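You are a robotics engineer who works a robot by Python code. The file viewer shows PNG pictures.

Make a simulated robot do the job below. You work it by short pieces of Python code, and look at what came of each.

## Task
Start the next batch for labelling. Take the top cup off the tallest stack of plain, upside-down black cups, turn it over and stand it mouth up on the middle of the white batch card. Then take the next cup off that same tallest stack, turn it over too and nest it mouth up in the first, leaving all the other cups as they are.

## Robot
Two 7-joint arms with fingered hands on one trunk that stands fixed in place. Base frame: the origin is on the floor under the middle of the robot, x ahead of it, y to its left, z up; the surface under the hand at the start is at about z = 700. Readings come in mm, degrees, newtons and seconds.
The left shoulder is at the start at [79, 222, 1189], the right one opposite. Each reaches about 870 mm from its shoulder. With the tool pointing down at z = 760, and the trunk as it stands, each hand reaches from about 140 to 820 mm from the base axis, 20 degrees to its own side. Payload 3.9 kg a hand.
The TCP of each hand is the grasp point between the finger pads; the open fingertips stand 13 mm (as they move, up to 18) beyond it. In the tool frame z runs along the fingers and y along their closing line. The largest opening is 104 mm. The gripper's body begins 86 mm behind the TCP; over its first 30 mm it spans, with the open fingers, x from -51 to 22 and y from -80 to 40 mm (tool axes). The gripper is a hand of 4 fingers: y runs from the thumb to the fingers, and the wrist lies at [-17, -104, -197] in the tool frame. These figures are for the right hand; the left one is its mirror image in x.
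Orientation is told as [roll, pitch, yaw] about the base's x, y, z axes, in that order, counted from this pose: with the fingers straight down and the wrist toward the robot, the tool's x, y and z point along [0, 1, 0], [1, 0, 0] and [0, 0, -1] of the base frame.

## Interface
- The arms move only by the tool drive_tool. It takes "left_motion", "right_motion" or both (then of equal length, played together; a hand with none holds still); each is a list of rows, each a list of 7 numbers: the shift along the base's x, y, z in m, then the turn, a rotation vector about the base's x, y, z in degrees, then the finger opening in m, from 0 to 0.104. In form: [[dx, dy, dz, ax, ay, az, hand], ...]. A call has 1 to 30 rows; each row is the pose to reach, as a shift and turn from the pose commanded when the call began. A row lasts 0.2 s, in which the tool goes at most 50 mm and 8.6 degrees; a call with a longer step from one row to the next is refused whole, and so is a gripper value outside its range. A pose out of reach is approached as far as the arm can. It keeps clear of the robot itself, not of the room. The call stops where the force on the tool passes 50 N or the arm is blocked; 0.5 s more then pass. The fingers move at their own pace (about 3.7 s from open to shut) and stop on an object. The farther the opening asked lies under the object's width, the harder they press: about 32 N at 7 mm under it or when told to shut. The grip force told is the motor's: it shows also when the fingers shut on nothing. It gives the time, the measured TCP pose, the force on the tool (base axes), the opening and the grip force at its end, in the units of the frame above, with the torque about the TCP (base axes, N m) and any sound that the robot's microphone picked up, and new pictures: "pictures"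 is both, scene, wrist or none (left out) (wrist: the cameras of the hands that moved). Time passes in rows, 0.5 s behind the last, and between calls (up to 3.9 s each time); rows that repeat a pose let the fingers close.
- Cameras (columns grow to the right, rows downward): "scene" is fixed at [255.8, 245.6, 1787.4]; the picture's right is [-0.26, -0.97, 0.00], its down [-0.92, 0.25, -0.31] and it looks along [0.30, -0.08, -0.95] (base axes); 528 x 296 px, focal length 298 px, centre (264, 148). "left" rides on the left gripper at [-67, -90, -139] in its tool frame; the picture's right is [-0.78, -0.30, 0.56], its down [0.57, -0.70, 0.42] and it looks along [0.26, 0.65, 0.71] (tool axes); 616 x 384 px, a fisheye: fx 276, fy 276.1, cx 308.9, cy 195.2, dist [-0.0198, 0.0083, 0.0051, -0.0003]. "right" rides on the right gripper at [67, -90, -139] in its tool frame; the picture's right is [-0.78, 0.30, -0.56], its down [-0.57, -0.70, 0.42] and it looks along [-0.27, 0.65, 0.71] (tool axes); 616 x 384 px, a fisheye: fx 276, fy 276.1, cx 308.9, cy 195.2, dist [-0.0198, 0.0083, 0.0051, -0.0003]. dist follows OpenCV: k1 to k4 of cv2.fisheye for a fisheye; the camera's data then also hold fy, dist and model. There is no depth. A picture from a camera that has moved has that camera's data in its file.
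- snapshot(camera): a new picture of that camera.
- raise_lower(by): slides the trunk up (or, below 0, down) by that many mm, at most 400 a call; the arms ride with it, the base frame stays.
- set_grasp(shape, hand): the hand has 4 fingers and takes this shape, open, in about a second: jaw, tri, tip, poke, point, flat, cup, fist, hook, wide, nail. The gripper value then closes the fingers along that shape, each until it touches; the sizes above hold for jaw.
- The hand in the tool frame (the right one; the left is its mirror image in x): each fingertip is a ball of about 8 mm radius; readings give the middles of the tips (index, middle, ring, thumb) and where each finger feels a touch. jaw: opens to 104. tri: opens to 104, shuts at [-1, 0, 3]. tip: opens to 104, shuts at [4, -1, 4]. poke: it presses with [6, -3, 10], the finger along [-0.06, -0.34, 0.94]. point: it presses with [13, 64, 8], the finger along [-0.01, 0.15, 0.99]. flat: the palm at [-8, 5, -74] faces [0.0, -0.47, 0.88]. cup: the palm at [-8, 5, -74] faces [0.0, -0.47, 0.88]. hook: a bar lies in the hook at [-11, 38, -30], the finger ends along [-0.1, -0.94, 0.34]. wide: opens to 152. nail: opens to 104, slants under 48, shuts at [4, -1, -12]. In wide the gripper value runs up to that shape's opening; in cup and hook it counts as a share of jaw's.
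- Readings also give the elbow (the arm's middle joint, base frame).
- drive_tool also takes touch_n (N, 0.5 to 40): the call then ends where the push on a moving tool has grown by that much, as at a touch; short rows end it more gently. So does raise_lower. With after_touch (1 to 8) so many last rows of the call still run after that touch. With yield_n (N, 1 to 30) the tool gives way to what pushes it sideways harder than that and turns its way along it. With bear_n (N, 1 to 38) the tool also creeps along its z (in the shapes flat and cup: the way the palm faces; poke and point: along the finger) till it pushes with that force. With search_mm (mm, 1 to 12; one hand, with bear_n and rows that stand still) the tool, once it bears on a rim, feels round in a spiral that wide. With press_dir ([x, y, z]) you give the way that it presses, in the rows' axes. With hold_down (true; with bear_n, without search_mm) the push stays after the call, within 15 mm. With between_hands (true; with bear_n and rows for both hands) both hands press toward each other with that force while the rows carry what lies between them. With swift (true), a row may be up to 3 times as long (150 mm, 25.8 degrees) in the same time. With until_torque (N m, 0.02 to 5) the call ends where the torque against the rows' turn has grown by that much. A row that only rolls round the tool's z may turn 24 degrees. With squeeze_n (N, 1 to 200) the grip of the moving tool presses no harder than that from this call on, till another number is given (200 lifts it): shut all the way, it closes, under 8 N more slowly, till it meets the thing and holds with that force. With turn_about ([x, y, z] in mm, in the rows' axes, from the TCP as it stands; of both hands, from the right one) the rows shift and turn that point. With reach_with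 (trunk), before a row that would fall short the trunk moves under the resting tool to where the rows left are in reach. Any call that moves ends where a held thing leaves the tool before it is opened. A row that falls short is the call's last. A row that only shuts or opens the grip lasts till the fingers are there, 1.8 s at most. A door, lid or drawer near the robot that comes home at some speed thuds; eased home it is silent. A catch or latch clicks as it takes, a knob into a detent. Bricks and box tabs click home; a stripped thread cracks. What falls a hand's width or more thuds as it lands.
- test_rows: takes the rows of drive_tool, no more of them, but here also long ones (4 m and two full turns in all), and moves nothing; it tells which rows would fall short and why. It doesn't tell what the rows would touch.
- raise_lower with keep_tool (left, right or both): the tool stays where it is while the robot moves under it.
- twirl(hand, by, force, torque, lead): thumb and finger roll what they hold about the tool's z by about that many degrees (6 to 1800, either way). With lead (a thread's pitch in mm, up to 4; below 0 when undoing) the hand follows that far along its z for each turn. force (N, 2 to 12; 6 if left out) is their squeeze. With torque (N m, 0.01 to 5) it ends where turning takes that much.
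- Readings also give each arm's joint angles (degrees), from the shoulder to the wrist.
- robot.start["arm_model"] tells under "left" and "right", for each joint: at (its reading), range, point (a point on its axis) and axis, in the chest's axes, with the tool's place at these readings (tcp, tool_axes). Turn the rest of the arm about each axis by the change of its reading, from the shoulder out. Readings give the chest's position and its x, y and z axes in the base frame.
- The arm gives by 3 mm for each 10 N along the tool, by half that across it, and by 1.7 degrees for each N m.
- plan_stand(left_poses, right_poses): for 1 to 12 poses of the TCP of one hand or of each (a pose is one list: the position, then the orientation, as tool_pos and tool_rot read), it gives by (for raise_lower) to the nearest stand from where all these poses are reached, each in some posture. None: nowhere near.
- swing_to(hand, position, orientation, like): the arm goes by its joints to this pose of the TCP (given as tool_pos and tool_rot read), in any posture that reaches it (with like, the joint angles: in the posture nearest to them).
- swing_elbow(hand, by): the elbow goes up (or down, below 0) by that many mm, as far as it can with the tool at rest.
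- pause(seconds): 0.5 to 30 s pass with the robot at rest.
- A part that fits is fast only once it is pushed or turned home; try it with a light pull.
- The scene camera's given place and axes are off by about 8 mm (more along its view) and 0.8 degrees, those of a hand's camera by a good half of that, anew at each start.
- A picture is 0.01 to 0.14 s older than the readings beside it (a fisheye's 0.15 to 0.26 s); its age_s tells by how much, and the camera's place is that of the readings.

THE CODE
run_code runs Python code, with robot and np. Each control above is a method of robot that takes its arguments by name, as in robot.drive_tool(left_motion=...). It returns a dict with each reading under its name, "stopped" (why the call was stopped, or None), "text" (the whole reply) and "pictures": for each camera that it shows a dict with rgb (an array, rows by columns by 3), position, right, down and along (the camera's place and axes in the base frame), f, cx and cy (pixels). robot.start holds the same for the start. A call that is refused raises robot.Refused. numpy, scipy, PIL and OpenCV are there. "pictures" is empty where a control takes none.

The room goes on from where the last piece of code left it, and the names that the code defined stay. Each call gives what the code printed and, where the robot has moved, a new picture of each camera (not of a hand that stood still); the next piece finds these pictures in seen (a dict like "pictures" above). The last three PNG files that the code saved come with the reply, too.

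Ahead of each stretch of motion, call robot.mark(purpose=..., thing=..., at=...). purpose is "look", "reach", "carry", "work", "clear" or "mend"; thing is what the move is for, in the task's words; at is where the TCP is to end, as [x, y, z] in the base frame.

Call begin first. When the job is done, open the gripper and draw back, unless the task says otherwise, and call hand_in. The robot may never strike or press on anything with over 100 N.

Request:
begin()

```text
The code runs in /workdir/runs/start0.
clock: 0.0
left_tool_pos: [467.1, 376.1, 1236.1]
left_tool_rot: [0.0, -0.1, 0.0]
left_wrist_force: [-0.8, -0.8, -0.4]
left_moment: [-0.04, 0.0, 0.0]
left_width: 103.9
left_grasp_force: 0.0
left_shape: jaw
left_fingertips: [[-12.2, 58.1, 2.6], [11.8, 60.2, 4.0], [35.7, 59.6, 0.0], [0.2, -59.6, 0.9]]
left_joint angles: [26.1, 77.7, 22.9, 122.1, 82.4, -106.8, 33.9]
left_elbow: [162.8, 500.9, 1162.0]
right_tool_pos: [534.5, -50.9, 1126.0]
right_tool_rot: [-0.1, 0.0, 0.1]
right_wrist_force: [0.5, -0.4, 0.3]
right_moment: [0.01, -0.02, 0.01]
right_width: 103.6
right_grasp_force: 0.0
right_shape: jaw
right_fingertips: [[12.0, 59.0, 2.9], [-10.2, 60.0, 3.9], [-35.6, 58.6, -0.4], [0.2, -60.5, 0.8]]
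right_joint angles: [81.9, 57.5, -50.5, 106.0, -112.7, 92.6, -118.4]
right_elbow: [326.7, -385.5, 1239.9]
trunk travel left (down, up): [-640.0, 300.0]
chest position: [-0.7, -0.5, 1186.3]
chest axes: [[1.0, -0.0002, -0.0002], [0.0002, 1.0, -0.0001], [0.0002, 0.0001, 1.0]]
at 0 s; pictures: scene, right, left
```

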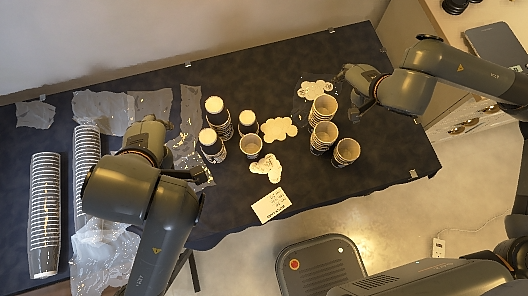

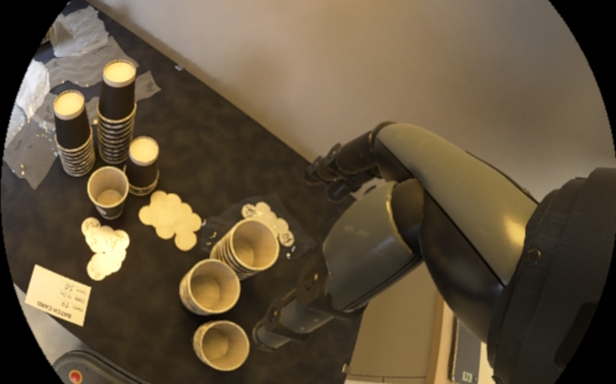

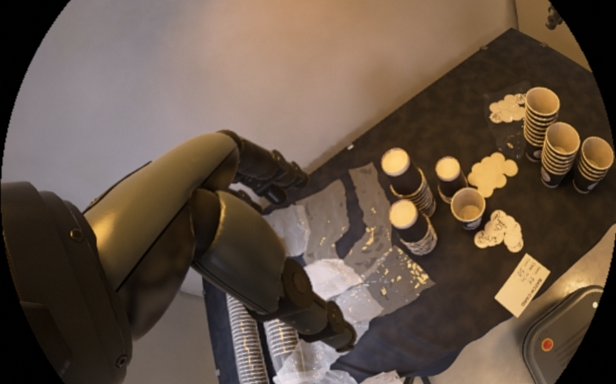

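```python
import cv2
from PIL import Image
P0=robot.start['pictures']
for k,p in P0.items():
    print(k,{a:b for a,b in p.items() if a!='rgb'})
print({k:v for k,v in robot.start.items() if k not in('pictures','text')})
def crop(p,box,s,name):
    im=Image.fromarray(np.asarray(p['rgb']).astype(np.uint8)).crop(box)
    im=im.resize((im.width*s,im.height*s),Image.BICUBIC); im.save(name)
crop(P0['scene'],(180,70,380,240),6,'a.png')
crop(P0['right'],(10,40,310,380),4,'b.png')
crop(P0['left'],(360,70,616,330),5,'c.png')
```

```text
scene {'position': array([ 255.8,  245.6, 1787.4]), 'right': array([-0.259 , -0.9659,  0.    ]), 'down': array([-0.9172,  0.2459, -0.3134]), 'along': array([ 0.3027, -0.0811, -0.9496]), 'f': 297.9, 'cx': 264.0, 'cy': 148.0, 'age_s': 0.09}
right {'position': array([ 444.4,   15.3, 1265. ]), 'right': array([ 0.2958, -0.7745,  0.5592]), 'down': array([-0.7008, -0.5737, -0.424 ]), 'along': array([ 0.6491, -0.2664, -0.7125]), 'f': 276.0, 'cx': 308.9, 'cy': 195.2, 'fy': 276.1, 'dist': array([-0.0198,  0.0083,  0.0051, -0.0003]), 'model': 'fisheye', 'age_s': 0.163}
left {'position': array([ 376.8,  309.9, 1376.2]), 'right': array([-0.2966, -0.7756, -0.5572]), 'down': array([-0.7015,  0.5728, -0.424 ]), 'along': array([ 0.648 ,  0.2651, -0.7139]), 'f': 276.0, 'cx': 308.9, 'cy': 195.2, 'fy': 276.1, 'dist': array([-0.0198,  0.0083,  0.0051, -0.0003]), 'model': 'fisheye', 'age_s': 0.198}
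{'stopped': None, 'clock': 0.0, 'left_tool_pos': [467.1, 376.1, 1236.1], 'left_tool_rot': [0.0, -0.1, 0.0], 'left_wrist_force': [-0.8, -0.8, -0.4], 'left_moment': [-0.04, 0.0, 0.0], 'left_width': 103.9, 'left_grasp_force': 0.0, 'left_shape': 'jaw', 'left_fingertips': [[-12.2, 58.1, 2.6], [11.8, 60.2, 4.0], [35.7, 59.6, 0.0], [0.2, -59.6, 0.9]], 'left_joint angles': [26.1, 77.7, 22.9, 122.1, 82.4, -106.8, 33.9], 'left_elbow': [162.8, 500.9, 1162.0], 'right_tool_pos': [534.5, -50.9, 1126.0], 'right_tool_rot': [-0.1, 0.0, 0.1], 'right_wrist_force': [0.5, -0.4, 0.3], 'right_moment': [0.01, -0.02, 0.01], 'right_width': 103.6, 'right_grasp_force': 0.0, 'right_shape': 'jaw', 'right_fingertips': [[12.0, 59.0, 2.9], [-10.2, 60.0, 3.9], [-35.6, 58.6, -0.4], [0.2, -60.5, 0.8]], 'right_joint angles': [81.9, 57.5, -50.5, 106.0, -112.7, 92.6, -118.4], 'right_elbow': [326.7, -385.5, 1239.9], 'trunk travel left (down, up)': [-640.0, 300.0], 'chest position': [-0.7, -0.5, 1186.3], 'chest axes': [[1.0, -0.0002, -0.0002], [0.0002, 1.0, -0.0001], [0.0002, 0.0001, 1.0]], 'arm_model': {'left': {'at': [26.06, 77.72, 22.87, 122.11, 82.35, -106.81, 33.91], 'range': [[-66.0, 170.0], [-23.0, 147.0], [-147.0, 147.0], [2.0, 144.0], [-164.0, 164.0], [-115.0, 115.0], [-172.0, 172.0]], 'point': [[69.8, 153.4, 0.1], [78.8, 222.3, 2.1], [97.6, 305.8, -12.2], [161.6, 499.8, -23.7], [227.9, 465.4, 61.1], [362.0, 392.6, 246.1], [395.1, 392.6, 202.2]], 'axis': [[0.0001, -0.9553, -0.2956], [0.8982, -0.1299, 0.4199], [-0.2162, -0.9624, 0.1647], [0.7017, -0.2704, -0.6591], [-0.4601, 0.5343, -0.7091], [-0.4458, -0.8297, -0.336], [-0.6019, 0.0, 0.7985]], 'slides': [False, False, False, False, False, False, False], 'tcp': [466.5, 375.8, 49.6], 'tool_axes': [[0.0002, 1.0, 0.0001], [1.0, -0.0002, 0.0002], [0.0002, 0.0001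, -1.0]]}, 'right': {'at': [81.9, 57.49, -50.48, 106.01, -112.73, 92.6, -118.44], 'range': [[-66.0, 170.0], [-23.0, 147.0], [-147.0, 147.0], [2.0, 144.0], [-164.0, 164.0], [-115.0, 115.0], [-172.0, 172.0]], 'point': [[69.8, -153.7, 0.1], [90.1, -217.9, 16.9], [155.6, -274.3, 24.6], [325.8, -384.2, 53.3], [390.7, -301.0, 94.0], [429.2, -68.1, 136.2], [462.3, -68.1, 92.3]], 'axis': [[-0.0001, -0.9554, 0.2954], [-0.1407, -0.2925, -0.9459], [0.755, -0.6497, 0.0886], [-0.299, -0.2209, 0.9283], [0.3526, 0.8784, 0.3226], [-0.7023, 0.4763, -0.5291], [0.6018, 0.0002, -0.7986]], 'slides': [False, False, False, False, False, False, False], 'tcp': [533.6, -51.2, -60.4], 'tool_axes': [[-0.0001, 1.0, 0.0001], [1.0, 0.0001, 0.0], [0.0, 0.0001, -1.0]]}}}
at 0 s; pictures: a.png, b.png, c.png
```

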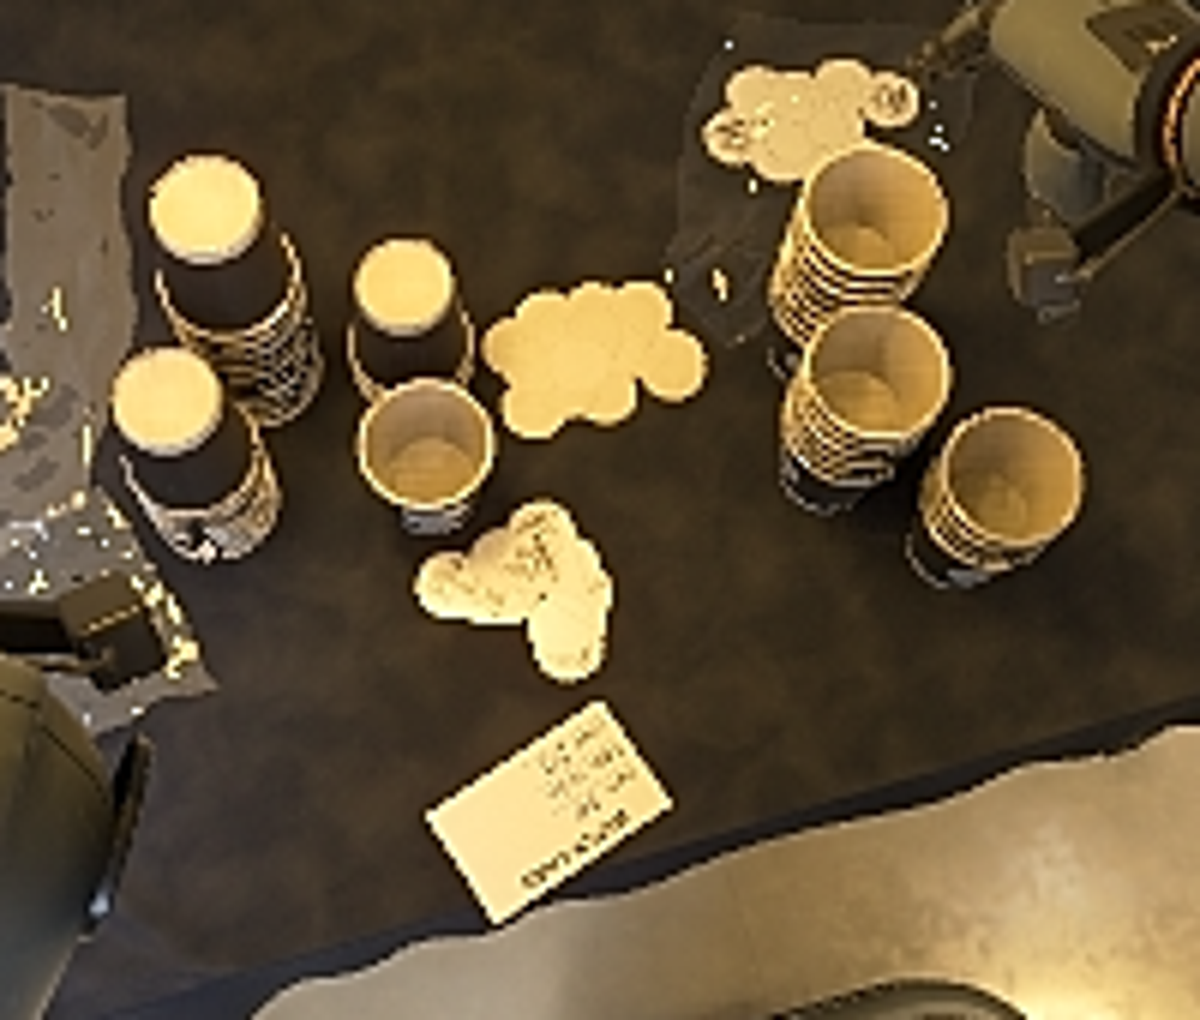

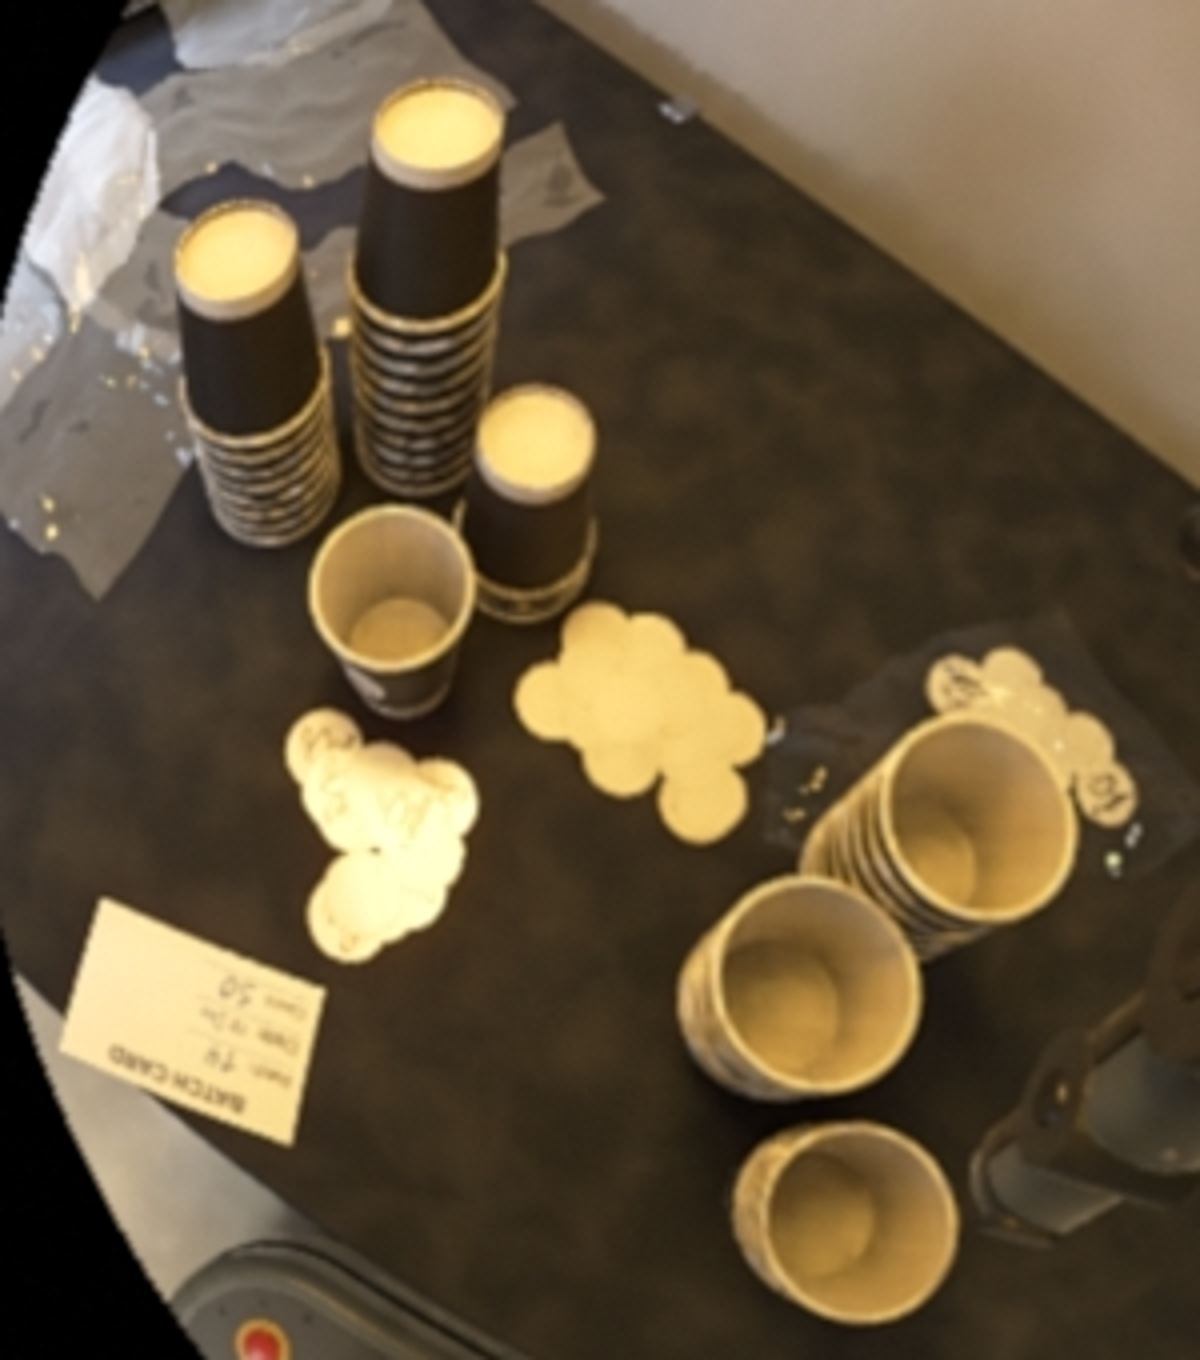

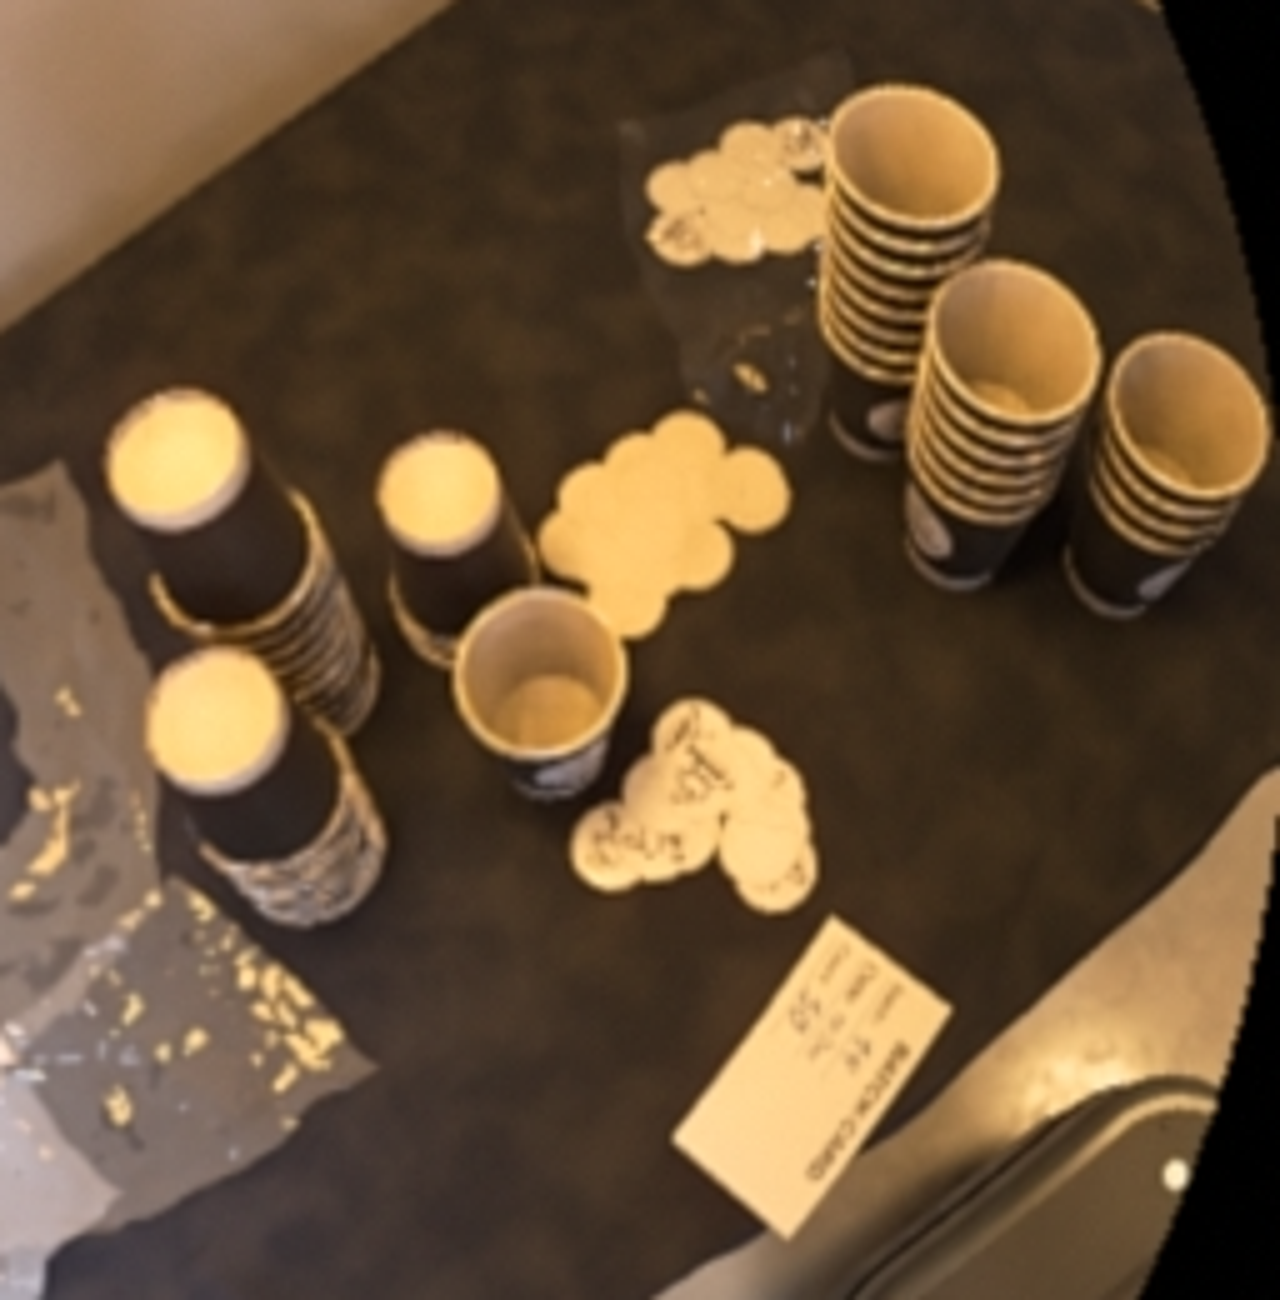

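```python
from scipy.spatial.transform import Rotation as Ro
from scipy.optimize import least_squares
np.set_printoptions(precision=1,suppress=True,linewidth=150)
def camR(p): 
    M=np.array([p['right'],p['down'],p['along']],float).T
    U,_,V=np.linalg.svd(M); return U@V
def ray(p,u,v):
    if p.get('model')=='fisheye':
        x=(u-p['cx'])/p['f']; y=(v-p['cy'])/p['fy']; td=np.hypot(x,y); k=p['dist']; t=td
        for _ in range(20):
            t=td/(1+k[0]*t**2+k[1]*t**4+k[2]*t**6+k[3]*t**8)
        d=np.array([np.sin(t)*x/td,np.sin(t)*y/td,np.cos(t)])
    else:
        d=np.array([(u-p['cx'])/p['f'],(v-p['cy'])/p['f'],1]); d/=np.linalg.norm(d)
    return np.array(p['position'],float),camR(p)@d
def proj(p,X):
    X=np.atleast_2d(X); c=(X-p['position'])@camR(p)
    if p.get('model')=='fisheye':
        r=np.hypot(c[:,0],c[:,1]); t=np.arctan2(r,c[:,2]); k=p['dist']
        td=t*(1+k[0]*t**2+k[1]*t**4+k[2]*t**6+k[3]*t**8)
        return np.c_[p['cx']+p['f']*td*c[:,0]/r,p['cy']+p['fy']*td*c[:,1]/r]
    return np.c_[p['cx']+p['f']*c[:,0]/c[:,2],p['cy']+p['f']*c[:,1]/c[:,2]]
def tri(obs):
    A=np.zeros((3,3));b=np.zeros(3);rs=[ray(*o) for o in obs]
    for o,d in rs:
        M=np.eye(3)-np.outer(d,d);A+=M;b+=M@o
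    X=np.linalg.solve(A,b)
    return X,np.array([np.linalg.norm(np.cross(X-o,d)) for o,d in rs])
def onz(p,u,v,z):
    o,d=ray(p,u,v); return o+d*(z-o[2])/d[2]
S=lambda x,y:(P0['scene'],180+x/6-.5,70+y/6-.5)
Rr=lambda x,y:(P0['right'],10+x/4-.5,40+y/4-.5)
L=lambda x,y:(P0['left'],360+x/5-.5,70+y/5-.5)
pts={'A':[S(206,207),Rr(438,126),L(178,453)],
'B':[S(167,399),Rr(237,252),L(215,714)],
'C':[S(404,284),Rr(537,436),L(439,488)],
'single':[S(426,447),Rr(393,586),L(541,673)],
'c1':[S(600,701),Rr(327,989),L(835,914)],
'c2':[S(674,803),Rr(292,1146),L(953,1010)],
'c3':[S(497,925),Rr(59,1047),L(789,1240)],
'c4':[S(425,817),Rr(104,897),L(671,1139)],
'U1':[S(875,210),Rr(980,817),L(913,156)],
'U2':[S(877,372),Rr(818,985),L(1014,343)],
'U3':[S(1012,478),Rr(864,1222),L(1187,416)]}
for k,o in pts.items():
    print(k,*tri(o),'|',tri(o[1:])[0],tri(o[:2])[0], onz(*o[0],700),onz(*o[1],700),onz(*o[2],700))
```

```text
A [712.3 281.7 937.1] [7.  2.3 5. ] | [711.1 277.1 940.8] [717.9 287.6 927.6] [835.8 300.  700. ] [908.9 471.5 700. ] [896.1 259.  700. ]
B [634.3 329.  886.1] [7.1 2.2 5.2] | [633.9 324.1 891. ] [637.5 335.4 876.5] [707.1 353.2 700. ] [730.6 481.8 700. ] [735.3 329.7 700. ]
C [694.5 184.9 823. ] [7.6 3.3 4.6] | [694.5 181.  826.5] [703.2 189.7 804.5] [746.3 184.9 700. ] [767.  228.9 700. ] [767.2 151.4 700. ]
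single [603.7 196.7 792.8] [7.2 2.9 4.7] | [604.  193.1 797.6] [609.5 202.  773.6] [631.6 198.8 700. ] [637.9 230.4 700. ] [641.8 173.4 700. ]
c1 [446.8 130.9 703.7] [6.5 2.9 4.7] | [448.1 128.2 710.7] [448.7 134.4 678.5] [443.9 136.  700. ] [449.5 130.6 700. ] [447.9 125.  700. ]
c2 [374.  107.  702.8] [3.7 1.7 2.9] | [375.2 105.6 707.3] [373.8 108.7 688.9] [372.5 110.  700. ] [375.4 107.  700. ] [374.1 103.1 700. ]
c3 [334.8 228.8 699.9] [4.7 3.  4. ] | [337.7 226.4 708.2] [333.7 232.7 688.9] [331.  231.6 700. ] [337.7 229.8 700. ] [335.8 224.9 700. ]
c4 [407.7 253.  696.9] [5.7 2.3 4.8] | [409.7 249.5 705.8] [407.4 258.2 683.1] [403.3 257.2 700. ] [410.2 252.1 700. ] [409.2 248.8 700. ]
U1 [625.9 -64.9 912.3] [4.6 3.3 1.5] | [627.  -68.9 909.1] [649.5 -78.9 862.4] [ 717.  -134.5  700. ] [ 734.4 -118.3  700. ] [ 738.9 -238.4  700. ]
U2 [548.2 -46.8 877.7] [4.7 3.3 1.6] | [549.  -50.7 874.6] [563.5 -58.4 826.9] [605.6 -98.1 700. ] [596.3 -80.2 700. ] [ 608.5 -176.3  700. ]
U3 [ 480.4 -108.7  844.7] [4.  3.3 1.2] | [ 481.3 -113.6  839.7] [ 484.9 -117.   818.8] [ 514.2 -158.2  700. ] [ 494.2 -155.8  700. ] [ 507.6 -224.1  700. ]
at 0 s; pictures: none, as the robot has not moved
```

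```python
def snap(cam,n=5):
    ps=[]
    for i in range(n):
        r=robot.snapshot(camera=cam); ps.append(r['pictures'][cam])
    p=dict(ps[-1]); p['rgb']=np.mean([np.asarray(q['rgb'],float) for q in ps],0); return p
A0={c:snap(c) for c in('scene','left','right')}
crop(A0['right'],(45,50,175,225),8,'a.png')
crop(A0['left'],(370,135,500,265),9,'b.png')
crop(A0['scene'],(0,0,528,296),3,'c.png')
print(robot.plan_stand(left_poses=[[712,280,925,0,0,0],[712,280,1030,0,0,0],[480,160,1020,-90,0,0]],right_poses=[[480,90,1020,90,0,0],[391,180,785,0,0,45],[391,180,900,0,0,45]])['text'])
```

```text
by: 0.0
at 0 s; pictures: scene, a.png, b.png, c.png
```

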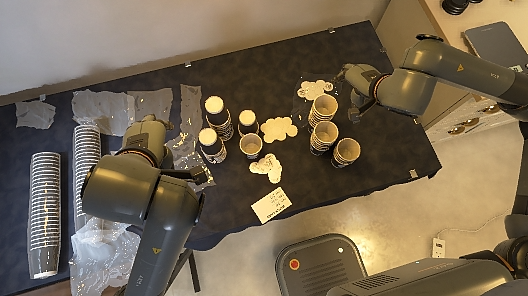

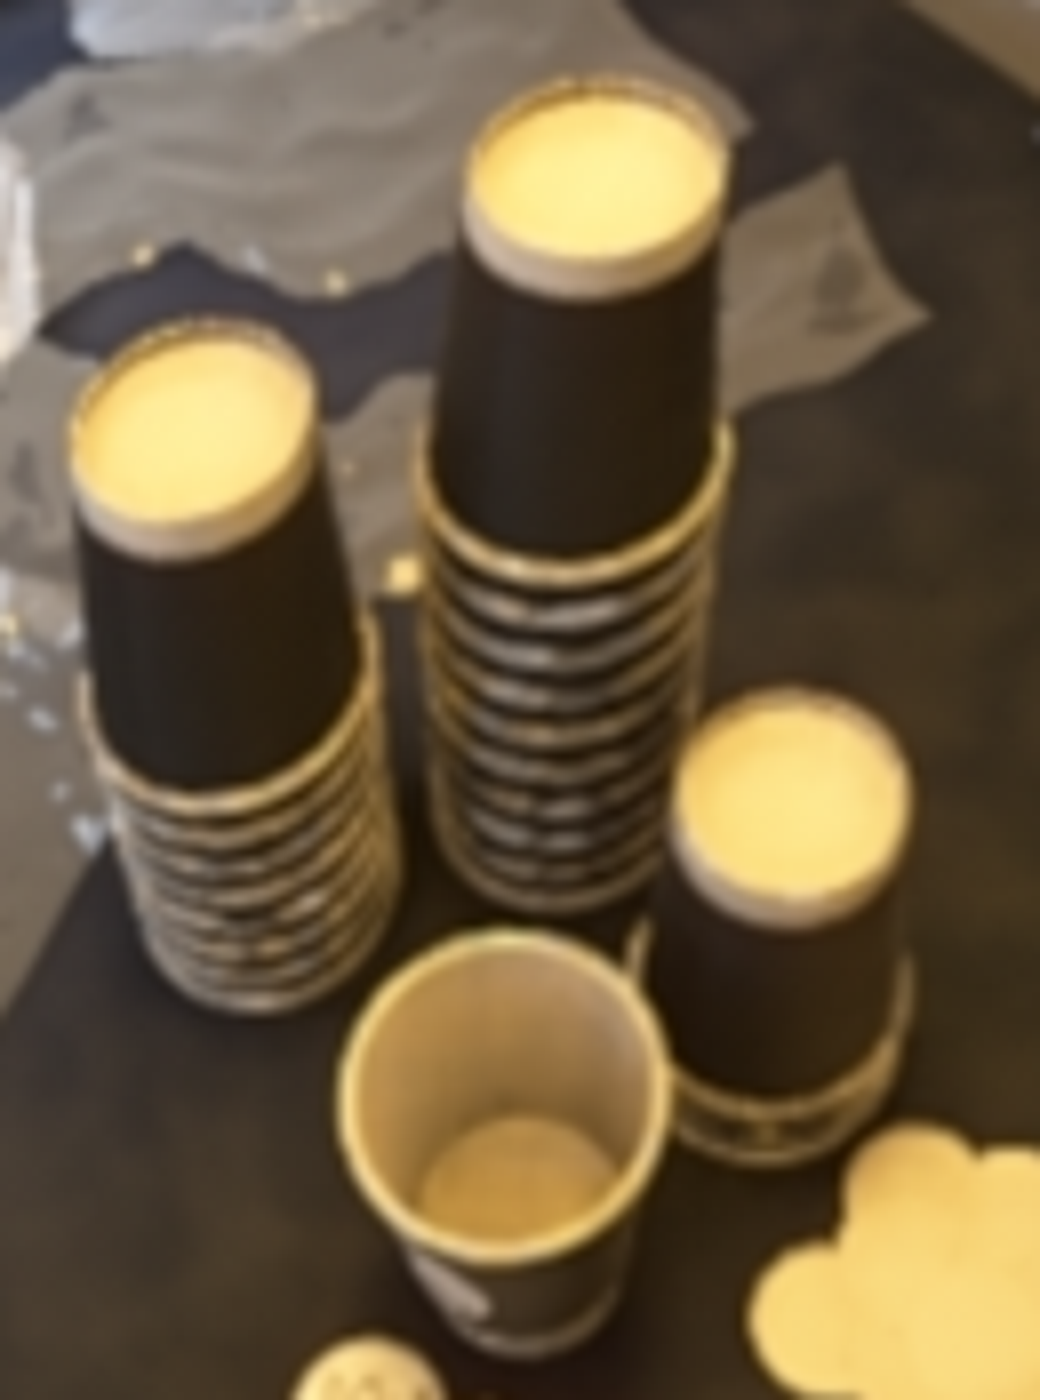

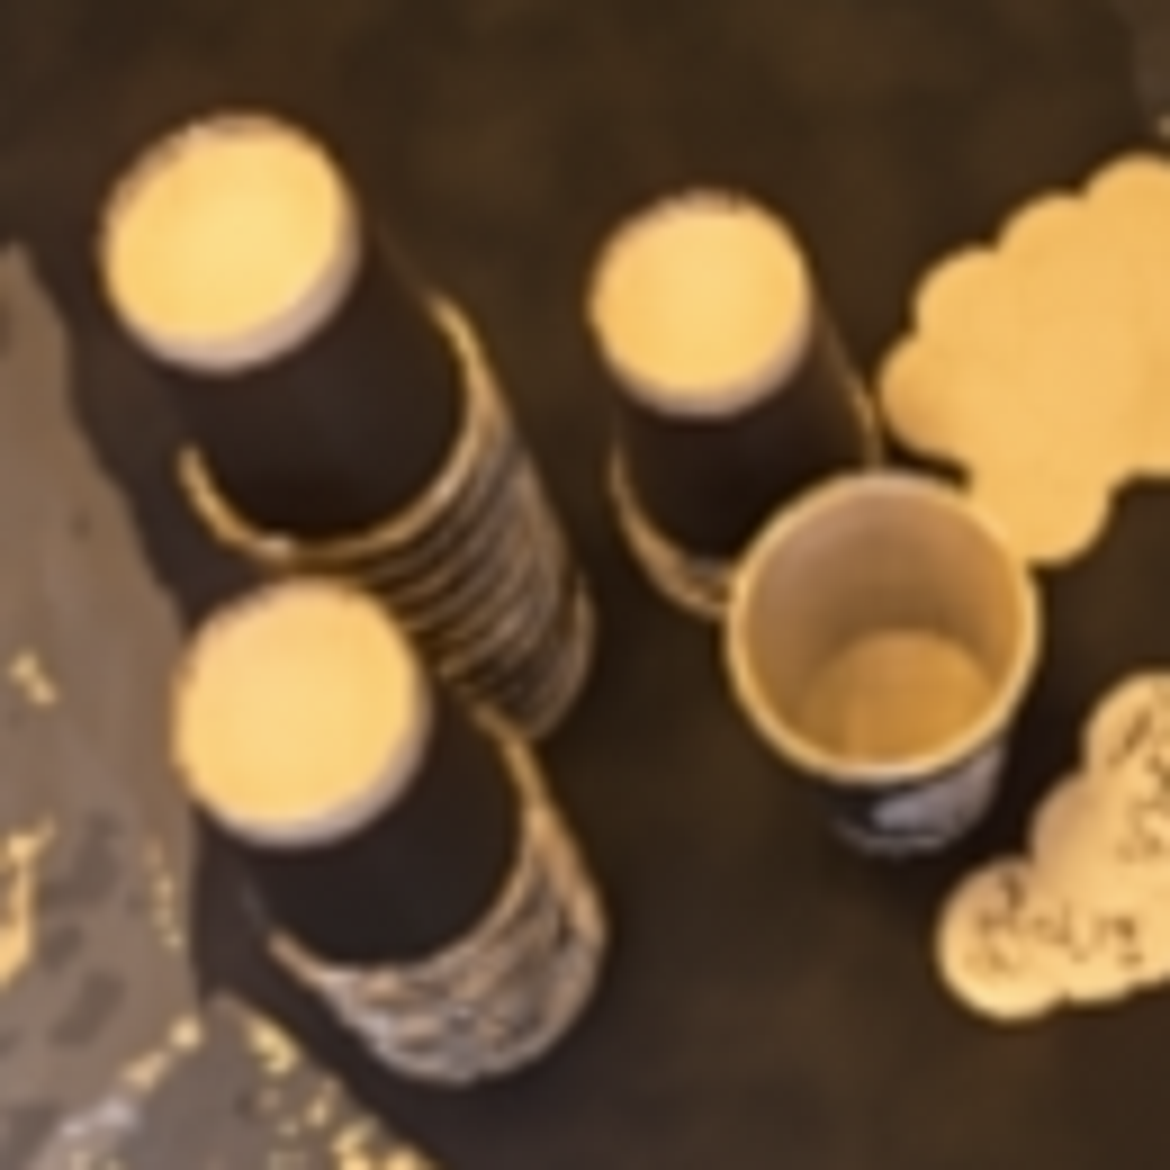

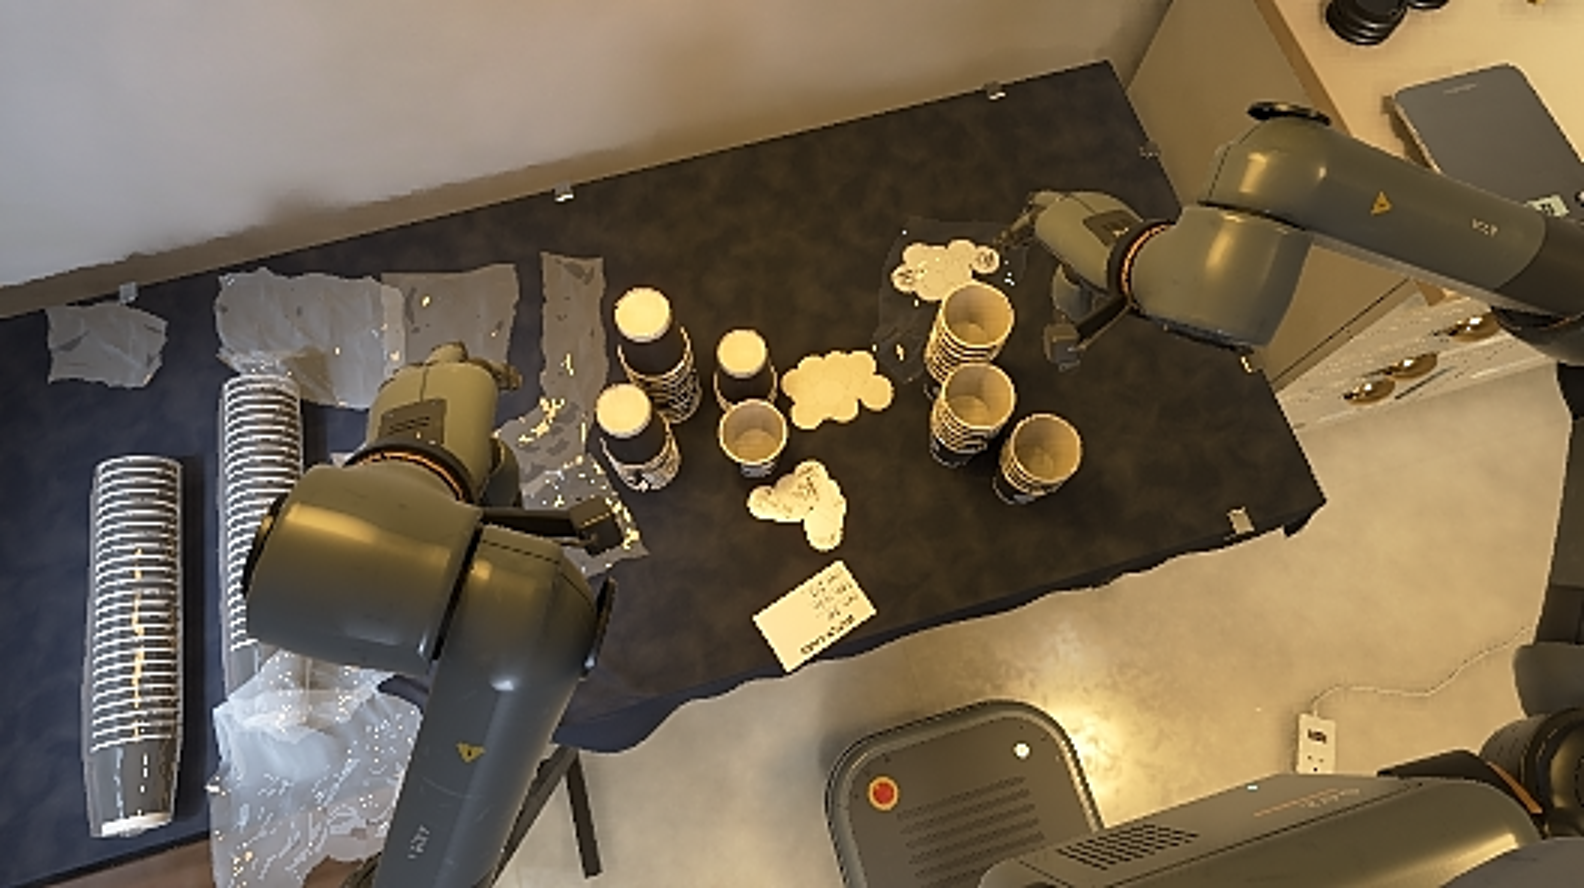

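```python
def corr(p,e):
    q=dict(p); R=camR(p); q['position']=np.array(p['position'])+R@e[:3]
    R2=R@Ro.from_rotvec(np.radians(e[3:6])).as_matrix(); q['right'],q['down'],q['along']=R2.T; return q
names=list(pts); cams=['scene','right','left']
X0=np.array([tri(pts[k])[0] for k in names])
sig={'scene':np.array([5,5,8,.5,.5,.5]),'right':np.array([3,3,4,.3,.3,.3]),'left':np.array([3,3,4,.3,.3,.3])}
def res(v):
    E=v[:18].reshape(3,6); X=v[18:-1].reshape(-1,3); zt=v[-1]; r=[]
    for i,c in enumerate(cams):
        q=corr(P0[c],E[i]); uv=np.array([pts[k][i][1:] for k in names])
        r+=list(((proj(q,X)-uv)/.4).ravel()); r+=list(E[i]/sig[c])
    for k in('c1','c2','c3','c4'): r.append((X[names.index(k),2]-zt)/.5)
    r.append((zt-701)/4)
    return np.array(r)
s=least_squares(res,np.r_[np.zeros(18),X0.ravel(),700])
E=dict(zip(cams,s.x[:18].reshape(3,6))); X=dict(zip(names,s.x[18:-1].reshape(-1,3)))
np.set_printoptions(precision=2)
print(s.cost,E,s.x[-1]); 
for k in X: print(k,X[k])
card=np.mean([X[k] for k in('c1','c2','c3','c4')],0); print(card)
def circ(c,r,ax=(0,0,1),n=72):
    ax=np.array(ax,float);ax/=np.linalg.norm(ax); a=np.cross(ax,[1,0,0] if abs(ax[0])<.9 else [0,1,0]);a/=np.linalg.norm(a);b=np.cross(ax,a)
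    t=np.linspace(0,2*np.pi,n,endpoint=False); return np.array(c)+r*(np.outer(np.cos(t),a)+np.outer(np.sin(t),b))
def over(p,box,s,curves,name,g=1.0):
    rgb=255*(np.asarray(p['rgb'],float)/255)**g
    im=Image.fromarray(rgb.astype(np.uint8)).crop(box)
    im=np.array(im.resize((im.width*s,im.height*s),Image.BICUBIC))
    for C in curves:
        for u,v in proj(p,C):
            cv2.circle(im,(int(round((u+.5-box[0])*s)),int(round((v+.5-box[1])*s))),1,(0,255,255),-1)
    Image.fromarray(im).save(name)
cs=[]
for k in 'ABC':
    cs+= [circ(X[k],28),circ(X[k]-[0,0,95],39),circ([X[k][0],X[k][1],703],39)]
cs+=[circ(X['single'],40),circ([*X['single'][:2],701],28)]
over(corr(A0['right'],E['right']),(45,50,175,225),7,cs,'a.png')
over(corr(A0['left'],E['left']),(370,135,500,265),8,cs,'b.png')
```

```text
6.642131865600672 {'scene': array([0.55, 1.09, 1.25, 0.34, 0.3 , 0.72]), 'right': array([ 1.38, -0.21,  0.34, -0.04, -0.16, -0.13]), 'left': array([-0.36,  1.16,  1.07, -0.1 , -0.13, -0.02])} 701.5113063711069
A [713.37 279.68 937.07]
B [634.99 326.89 887.34]
C [696.91 182.91 820.82]
single [605.41 195.05 791.68]
c1 [448.15 129.38 701.56]
c2 [374.64 106.04 701.49]
c3 [336.29 228.05 701.57]
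c4 [408.82 251.32 701.44]
U1 [631.4  -71.51 900.87]
U2 [551.66 -52.76 866.45]
U3 [ 482.78 -117.01  830.52]
[391.97 178.7  701.51]
at 0 s; pictures: a.png, b.png
```

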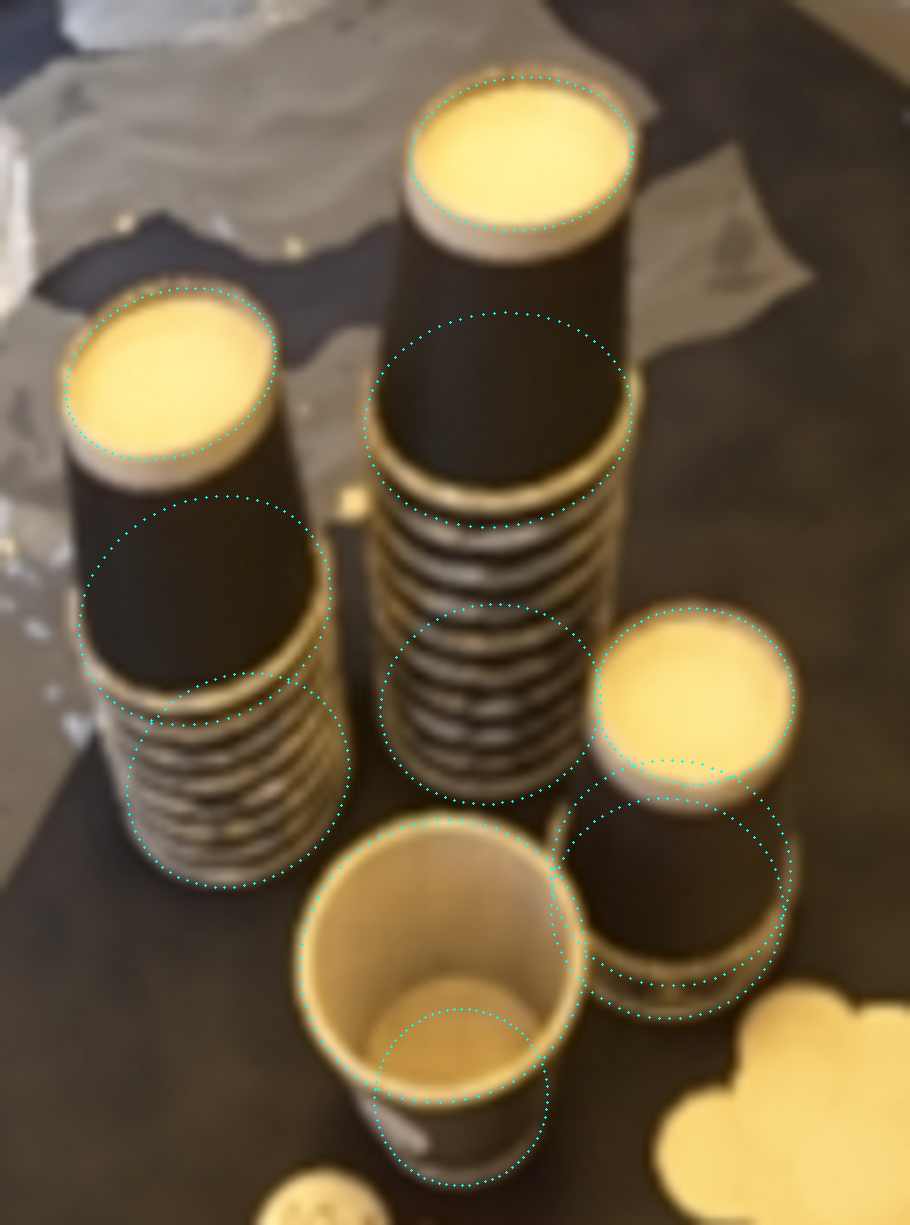

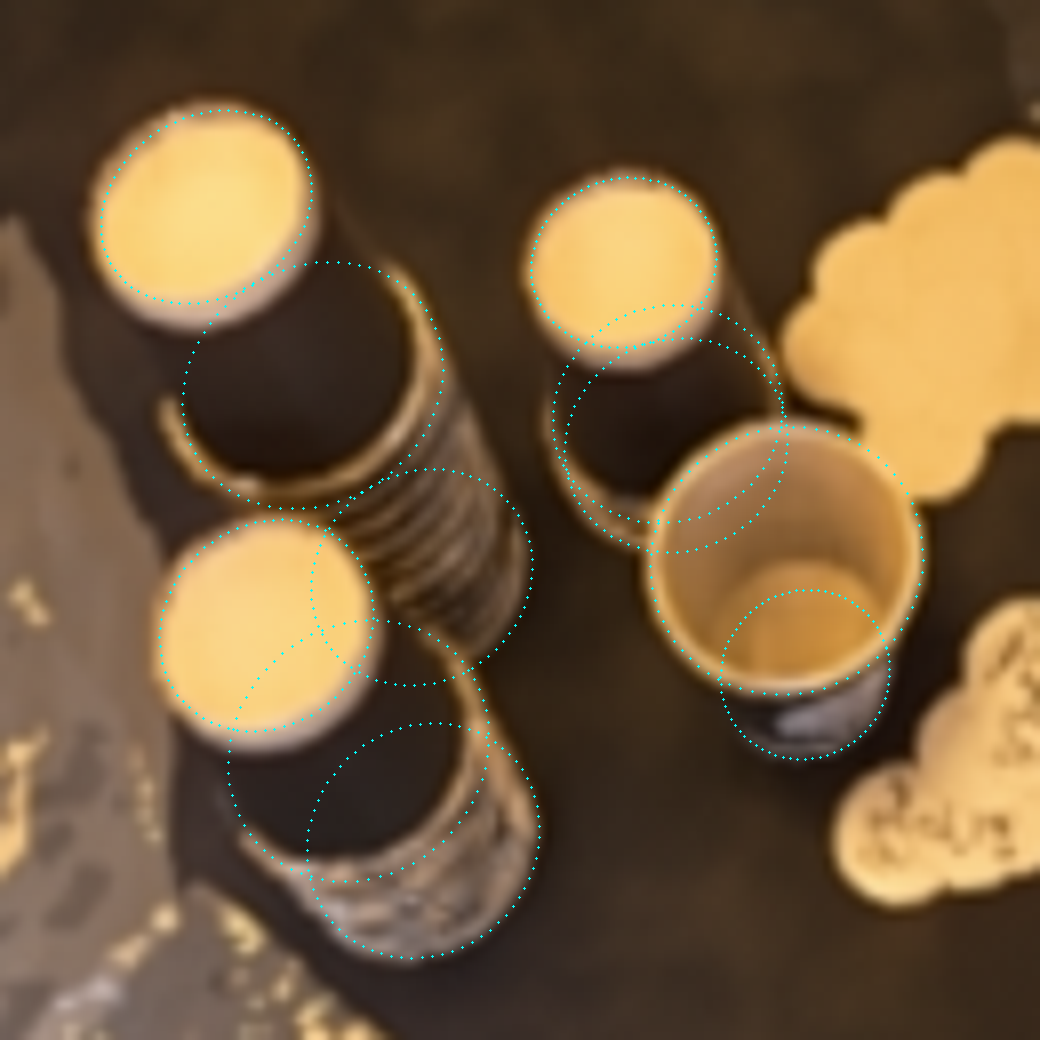

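```python
R0=np.array([[0,1,0],[1,0,0],[0,0,-1.]]).T
def RM(rpy): return Ro.from_euler('xyz',rpy,degrees=True).as_matrix()@R0
def RPY(R): return Ro.from_matrix(R@R0.T).as_euler('xyz',degrees=True)
last=robot.start
cmd={h:[np.array(last[h+'_tool_pos'],float),RM(last[h+'_tool_rot']),104.] for h in('left','right')}
def pose(h,r=None):
    r=r or last; return np.array(r[h+'_tool_pos'],float),RM(r[h+'_tool_rot'])
def torows(h,path):
    p0,Ra,_=cmd[h]
    return [[*map(float,(p-p0)/1000),*map(float,Ro.from_matrix(R@Ra.T).as_rotvec(degrees=True)),float(min(w,104)/1000)] for p,R,w in path]
def ease(n):
    v=np.minimum(np.minimum(np.arange(1,n+1),np.arange(n,0,-1)),3.); return np.cumsum(v)/v.sum()
def slerp(Ra,Rb,t): return Ro.from_rotvec(t*Ro.from_matrix(Rb@Ra.T).as_rotvec()).as_matrix()@Ra
def bez(Ps,t):
    Ps=[np.array(p,float) for p in Ps]
    while len(Ps)>1: Ps=[a+(b-a)*t for a,b in zip(Ps,Ps[1:])]
    return Ps[0]
def seg(a,p,R=None,w=None,n=8,via=(),rt=(0,1)):
    R=a[1] if R is None else R; w=a[2] if w is None else w
    return [[bez([a[0],*via,p],t),slerp(a[1],R,np.clip((t-rt[0])/(rt[1]-rt[0]),0,1)),w] for t in ease(n)]
def show(r,hs=('left','right')):
    print('stopped:',r['stopped'],'clock',r.get('clock'))
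    for k,v in r.items():
        if any(k.startswith(h) for h in hs) or 'sound' in k or 'heard' in k: print('  ',k,v)
def go(left=None,right=None,test=False,**kw):
    global last
    a={}
    if left: a['left_motion']=torows('left',left)
    if right: a['right_motion']=torows('right',right)
    if test: print(robot.test_rows(**a)['text']); return
    r=robot.drive_tool(**a,**kw); last=r
    for h,pa in(('left',left),('right',right)):
        if pa:
            cmd[h]=[pa[-1][0].copy(),pa[-1][1].copy(),pa[-1][2]]
            if r['stopped']: cmd[h][0],cmd[h][1]=pose(h,r)
    print(r['text']); return r
robot.mark(purpose='reach',thing='top cup of the tallest stack of upside-down black cups',at=[713,280,927])
last=robot.set_grasp(shape='tri',hand='left'); print(last['text'])
pl=seg(cmd['left'],[713,280,985],RM([0,0,0]),84,n=13,via=[[700,285,1130]])
go(left=pl,test=True)
```

```text
clock: 0.9
left_tool_pos: [466.9, 376.2, 1236.1]
left_tool_rot: [0.0, -0.1, 0.0]
left_wrist_force: [0.2, -0.6, 0.2]
left_moment: [-0.02, 0.01, 0.0]
left_width: 104.0
left_grasp_force: 0.1
left_shape: tri
left_fingertips: [[-12.2, 58.1, 2.6], [11.8, 60.2, 4.0], [30.1, -8.7, -48.9], [0.2, -59.6, 0.9]]
left_joint angles: [26.1, 77.7, 22.9, 122.1, 82.4, -106.8, 33.9]
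left_elbow: [162.8, 500.9, 1162.0]
right_tool_pos: [534.5, -50.8, 1126.0]
right_tool_rot: [-0.1, 0.0, 0.1]
right_wrist_force: [-0.2, -0.4, -0.1]
right_moment: [-0.01, 0.02, -0.05]
right_width: 103.6
right_grasp_force: 0.0
right_shape: jaw
right_fingertips: [[12.0, 59.0, 2.9], [-10.2, 60.0, 3.9], [-35.6, 58.6, -0.4], [0.2, -60.5, 0.8]]
right_joint angles: [81.9, 57.5, -50.5, 106.0, -112.7, 92.6, -118.4]
right_elbow: [326.7, -385.5, 1239.9]
trunk travel left (down, up): [-640.0, 300.0]
chest position: [-0.7, -0.5, 1186.3]
chest axes: [[1.0, 0.0001, -0.0001], [-0.0001, 1.0, -0.0001], [0.0001, 0.0001, 1.0]]
every row is in reach
left fingertips at the last pose, as now bent (base frame): [[772.0, 268.0, 982.0], [773.0, 291.0, 981.0], [705.0, 310.0, 1035.0], [653.0, 280.0, 985.0]]
at 1 s; pictures: scene
```

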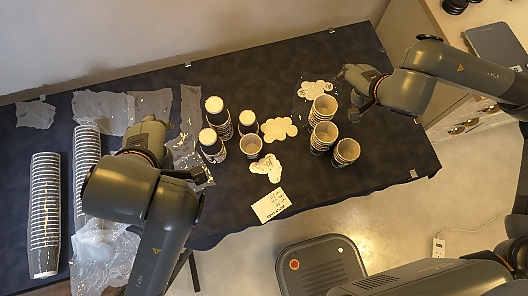

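```python
pl=seg(cmd['left'],[713,280,975],RM([0,0,0]),84,n=13,via=[[700,285,1130]])
r=go(left=pl)
L1=snap('left',3)
cs=[circ(X['A'],29),circ(X['A']-[0,0,87],39),circ(X['B'],29),circ(X['C'],29),circ(X['single'],40)]
over(corr(L1,E['left']),(0,0,616,384),2,cs,'a.png')
```

```text
clock: 4.0
left_tool_pos: [714.7, 281.2, 975.6]
left_tool_rot: [0.0, 0.0, 0.0]
left_wrist_force: [-0.9, 0.0, 0.1]
left_moment: [-0.03, 0.0, 0.01]
left_width: 84.3
left_grasp_force: 0.0
left_shape: tri
left_fingertips: [[-11.5, 49.8, 3.7], [10.9, 48.5, 3.8], [29.8, -7.4, -54.3], [0.2, -51.4, 3.2]]
left_joint angles: [48.0, 51.9, -36.3, 86.9, 47.5, -70.2, 34.8]
left_elbow: [287.2, 406.4, 1096.1]
right_tool_pos: [534.8, -50.9, 1125.8]
right_tool_rot: [-0.1, 0.0, 0.1]
right_wrist_force: [1.1, 0.3, 0.3]
right_moment: [0.0, 0.0, 0.02]
right_width: 103.6
right_grasp_force: 0.1
right_shape: jaw
right_fingertips: [[12.0, 59.0, 2.9], [-10.2, 60.0, 3.9], [-34.9, 60.2, -0.4], [0.2, -60.5, 0.8]]
right_joint angles: [81.9, 57.5, -50.5, 106.0, -112.8, 92.6, -118.4]
right_elbow: [326.3, -385.1, 1242.4]
left joints allow a turn about the tool's z of: [70.0, -100.0]
trunk travel left (down, up): [-640.0, 300.0]
chest position: [-0.6, -0.6, 1186.5]
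chest axes: [[1.0, 0.0, -0.0002], [0.0, 1.0, 0.0], [0.0002, 0.0, 1.0]]
at 4 s; pictures: scene, left, a.png
```

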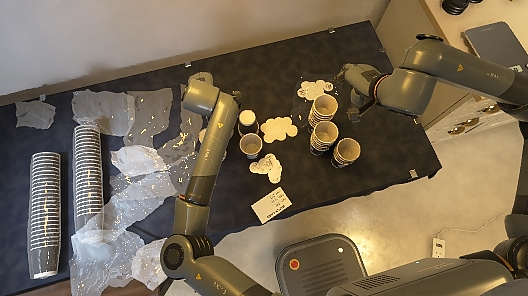

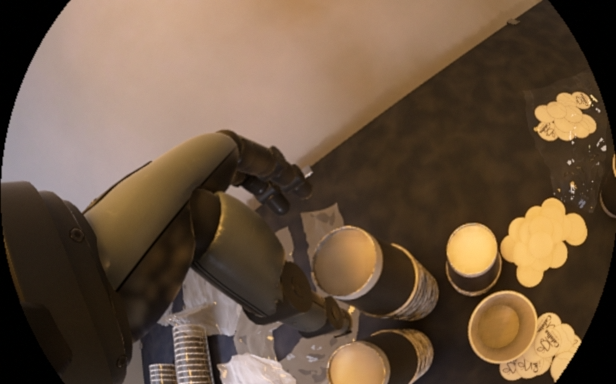

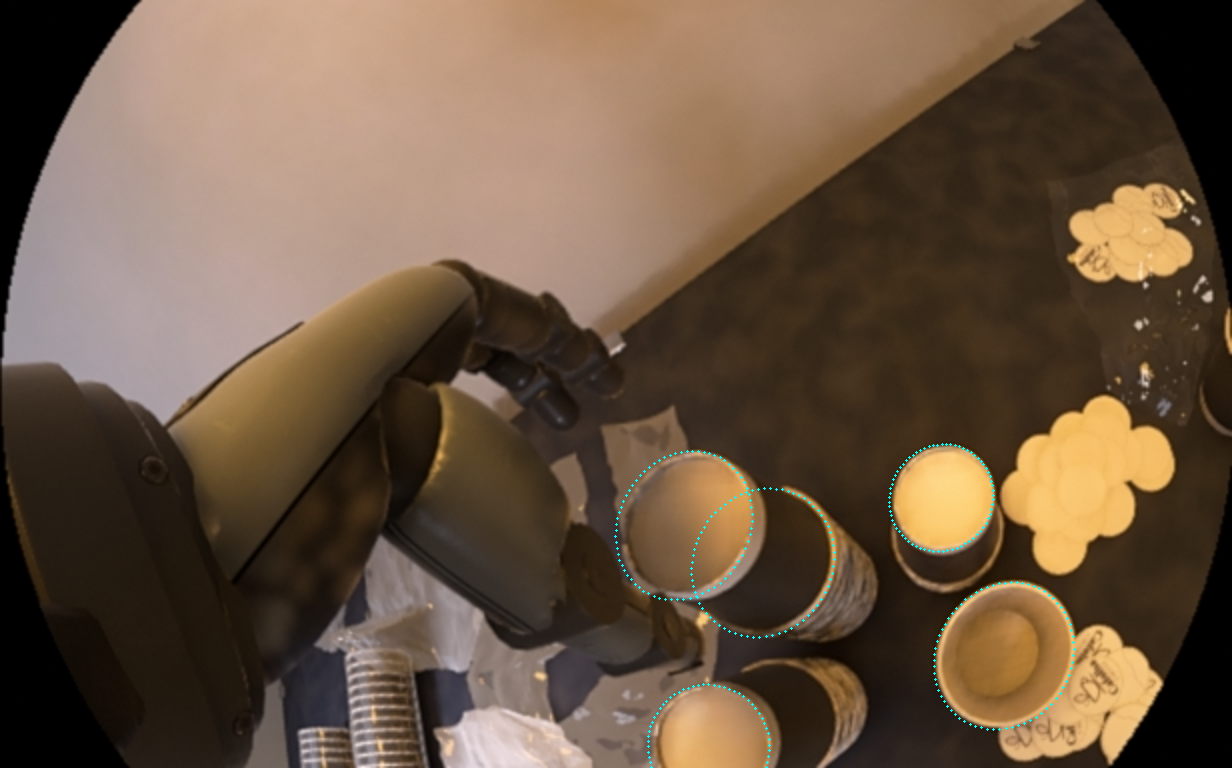

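```python
def tipcurves(h,p,r=None):
    r=r or last; t,R=pose(h,r); out=[]
    for f in r[h+'_fingertips']:
        c=t+R@np.array(f); out.append(circ(c,8,c-p['position'],24))
    return out
rr=robot.snapshot(camera='left'); print({k:v for k,v in rr.items() if k!='pictures'})
q=corr(L1,E['left'])
over(q,(230,140,450,360),5,cs+tipcurves('left',q),'a.png',.6)
q=corr(A0['right'],E['right'])
over(q,(230,130,420,370),5,tipcurves('right',q,robot.start),'b.png',.5)
print(L1['position'],r['pictures'].keys())
```

```text
{'stopped': None, 'text': 'taken', 'taken': ''}
[ 624.7  213.9 1115.7] dict_keys([])
at 4 s; pictures: a.png, b.png
```

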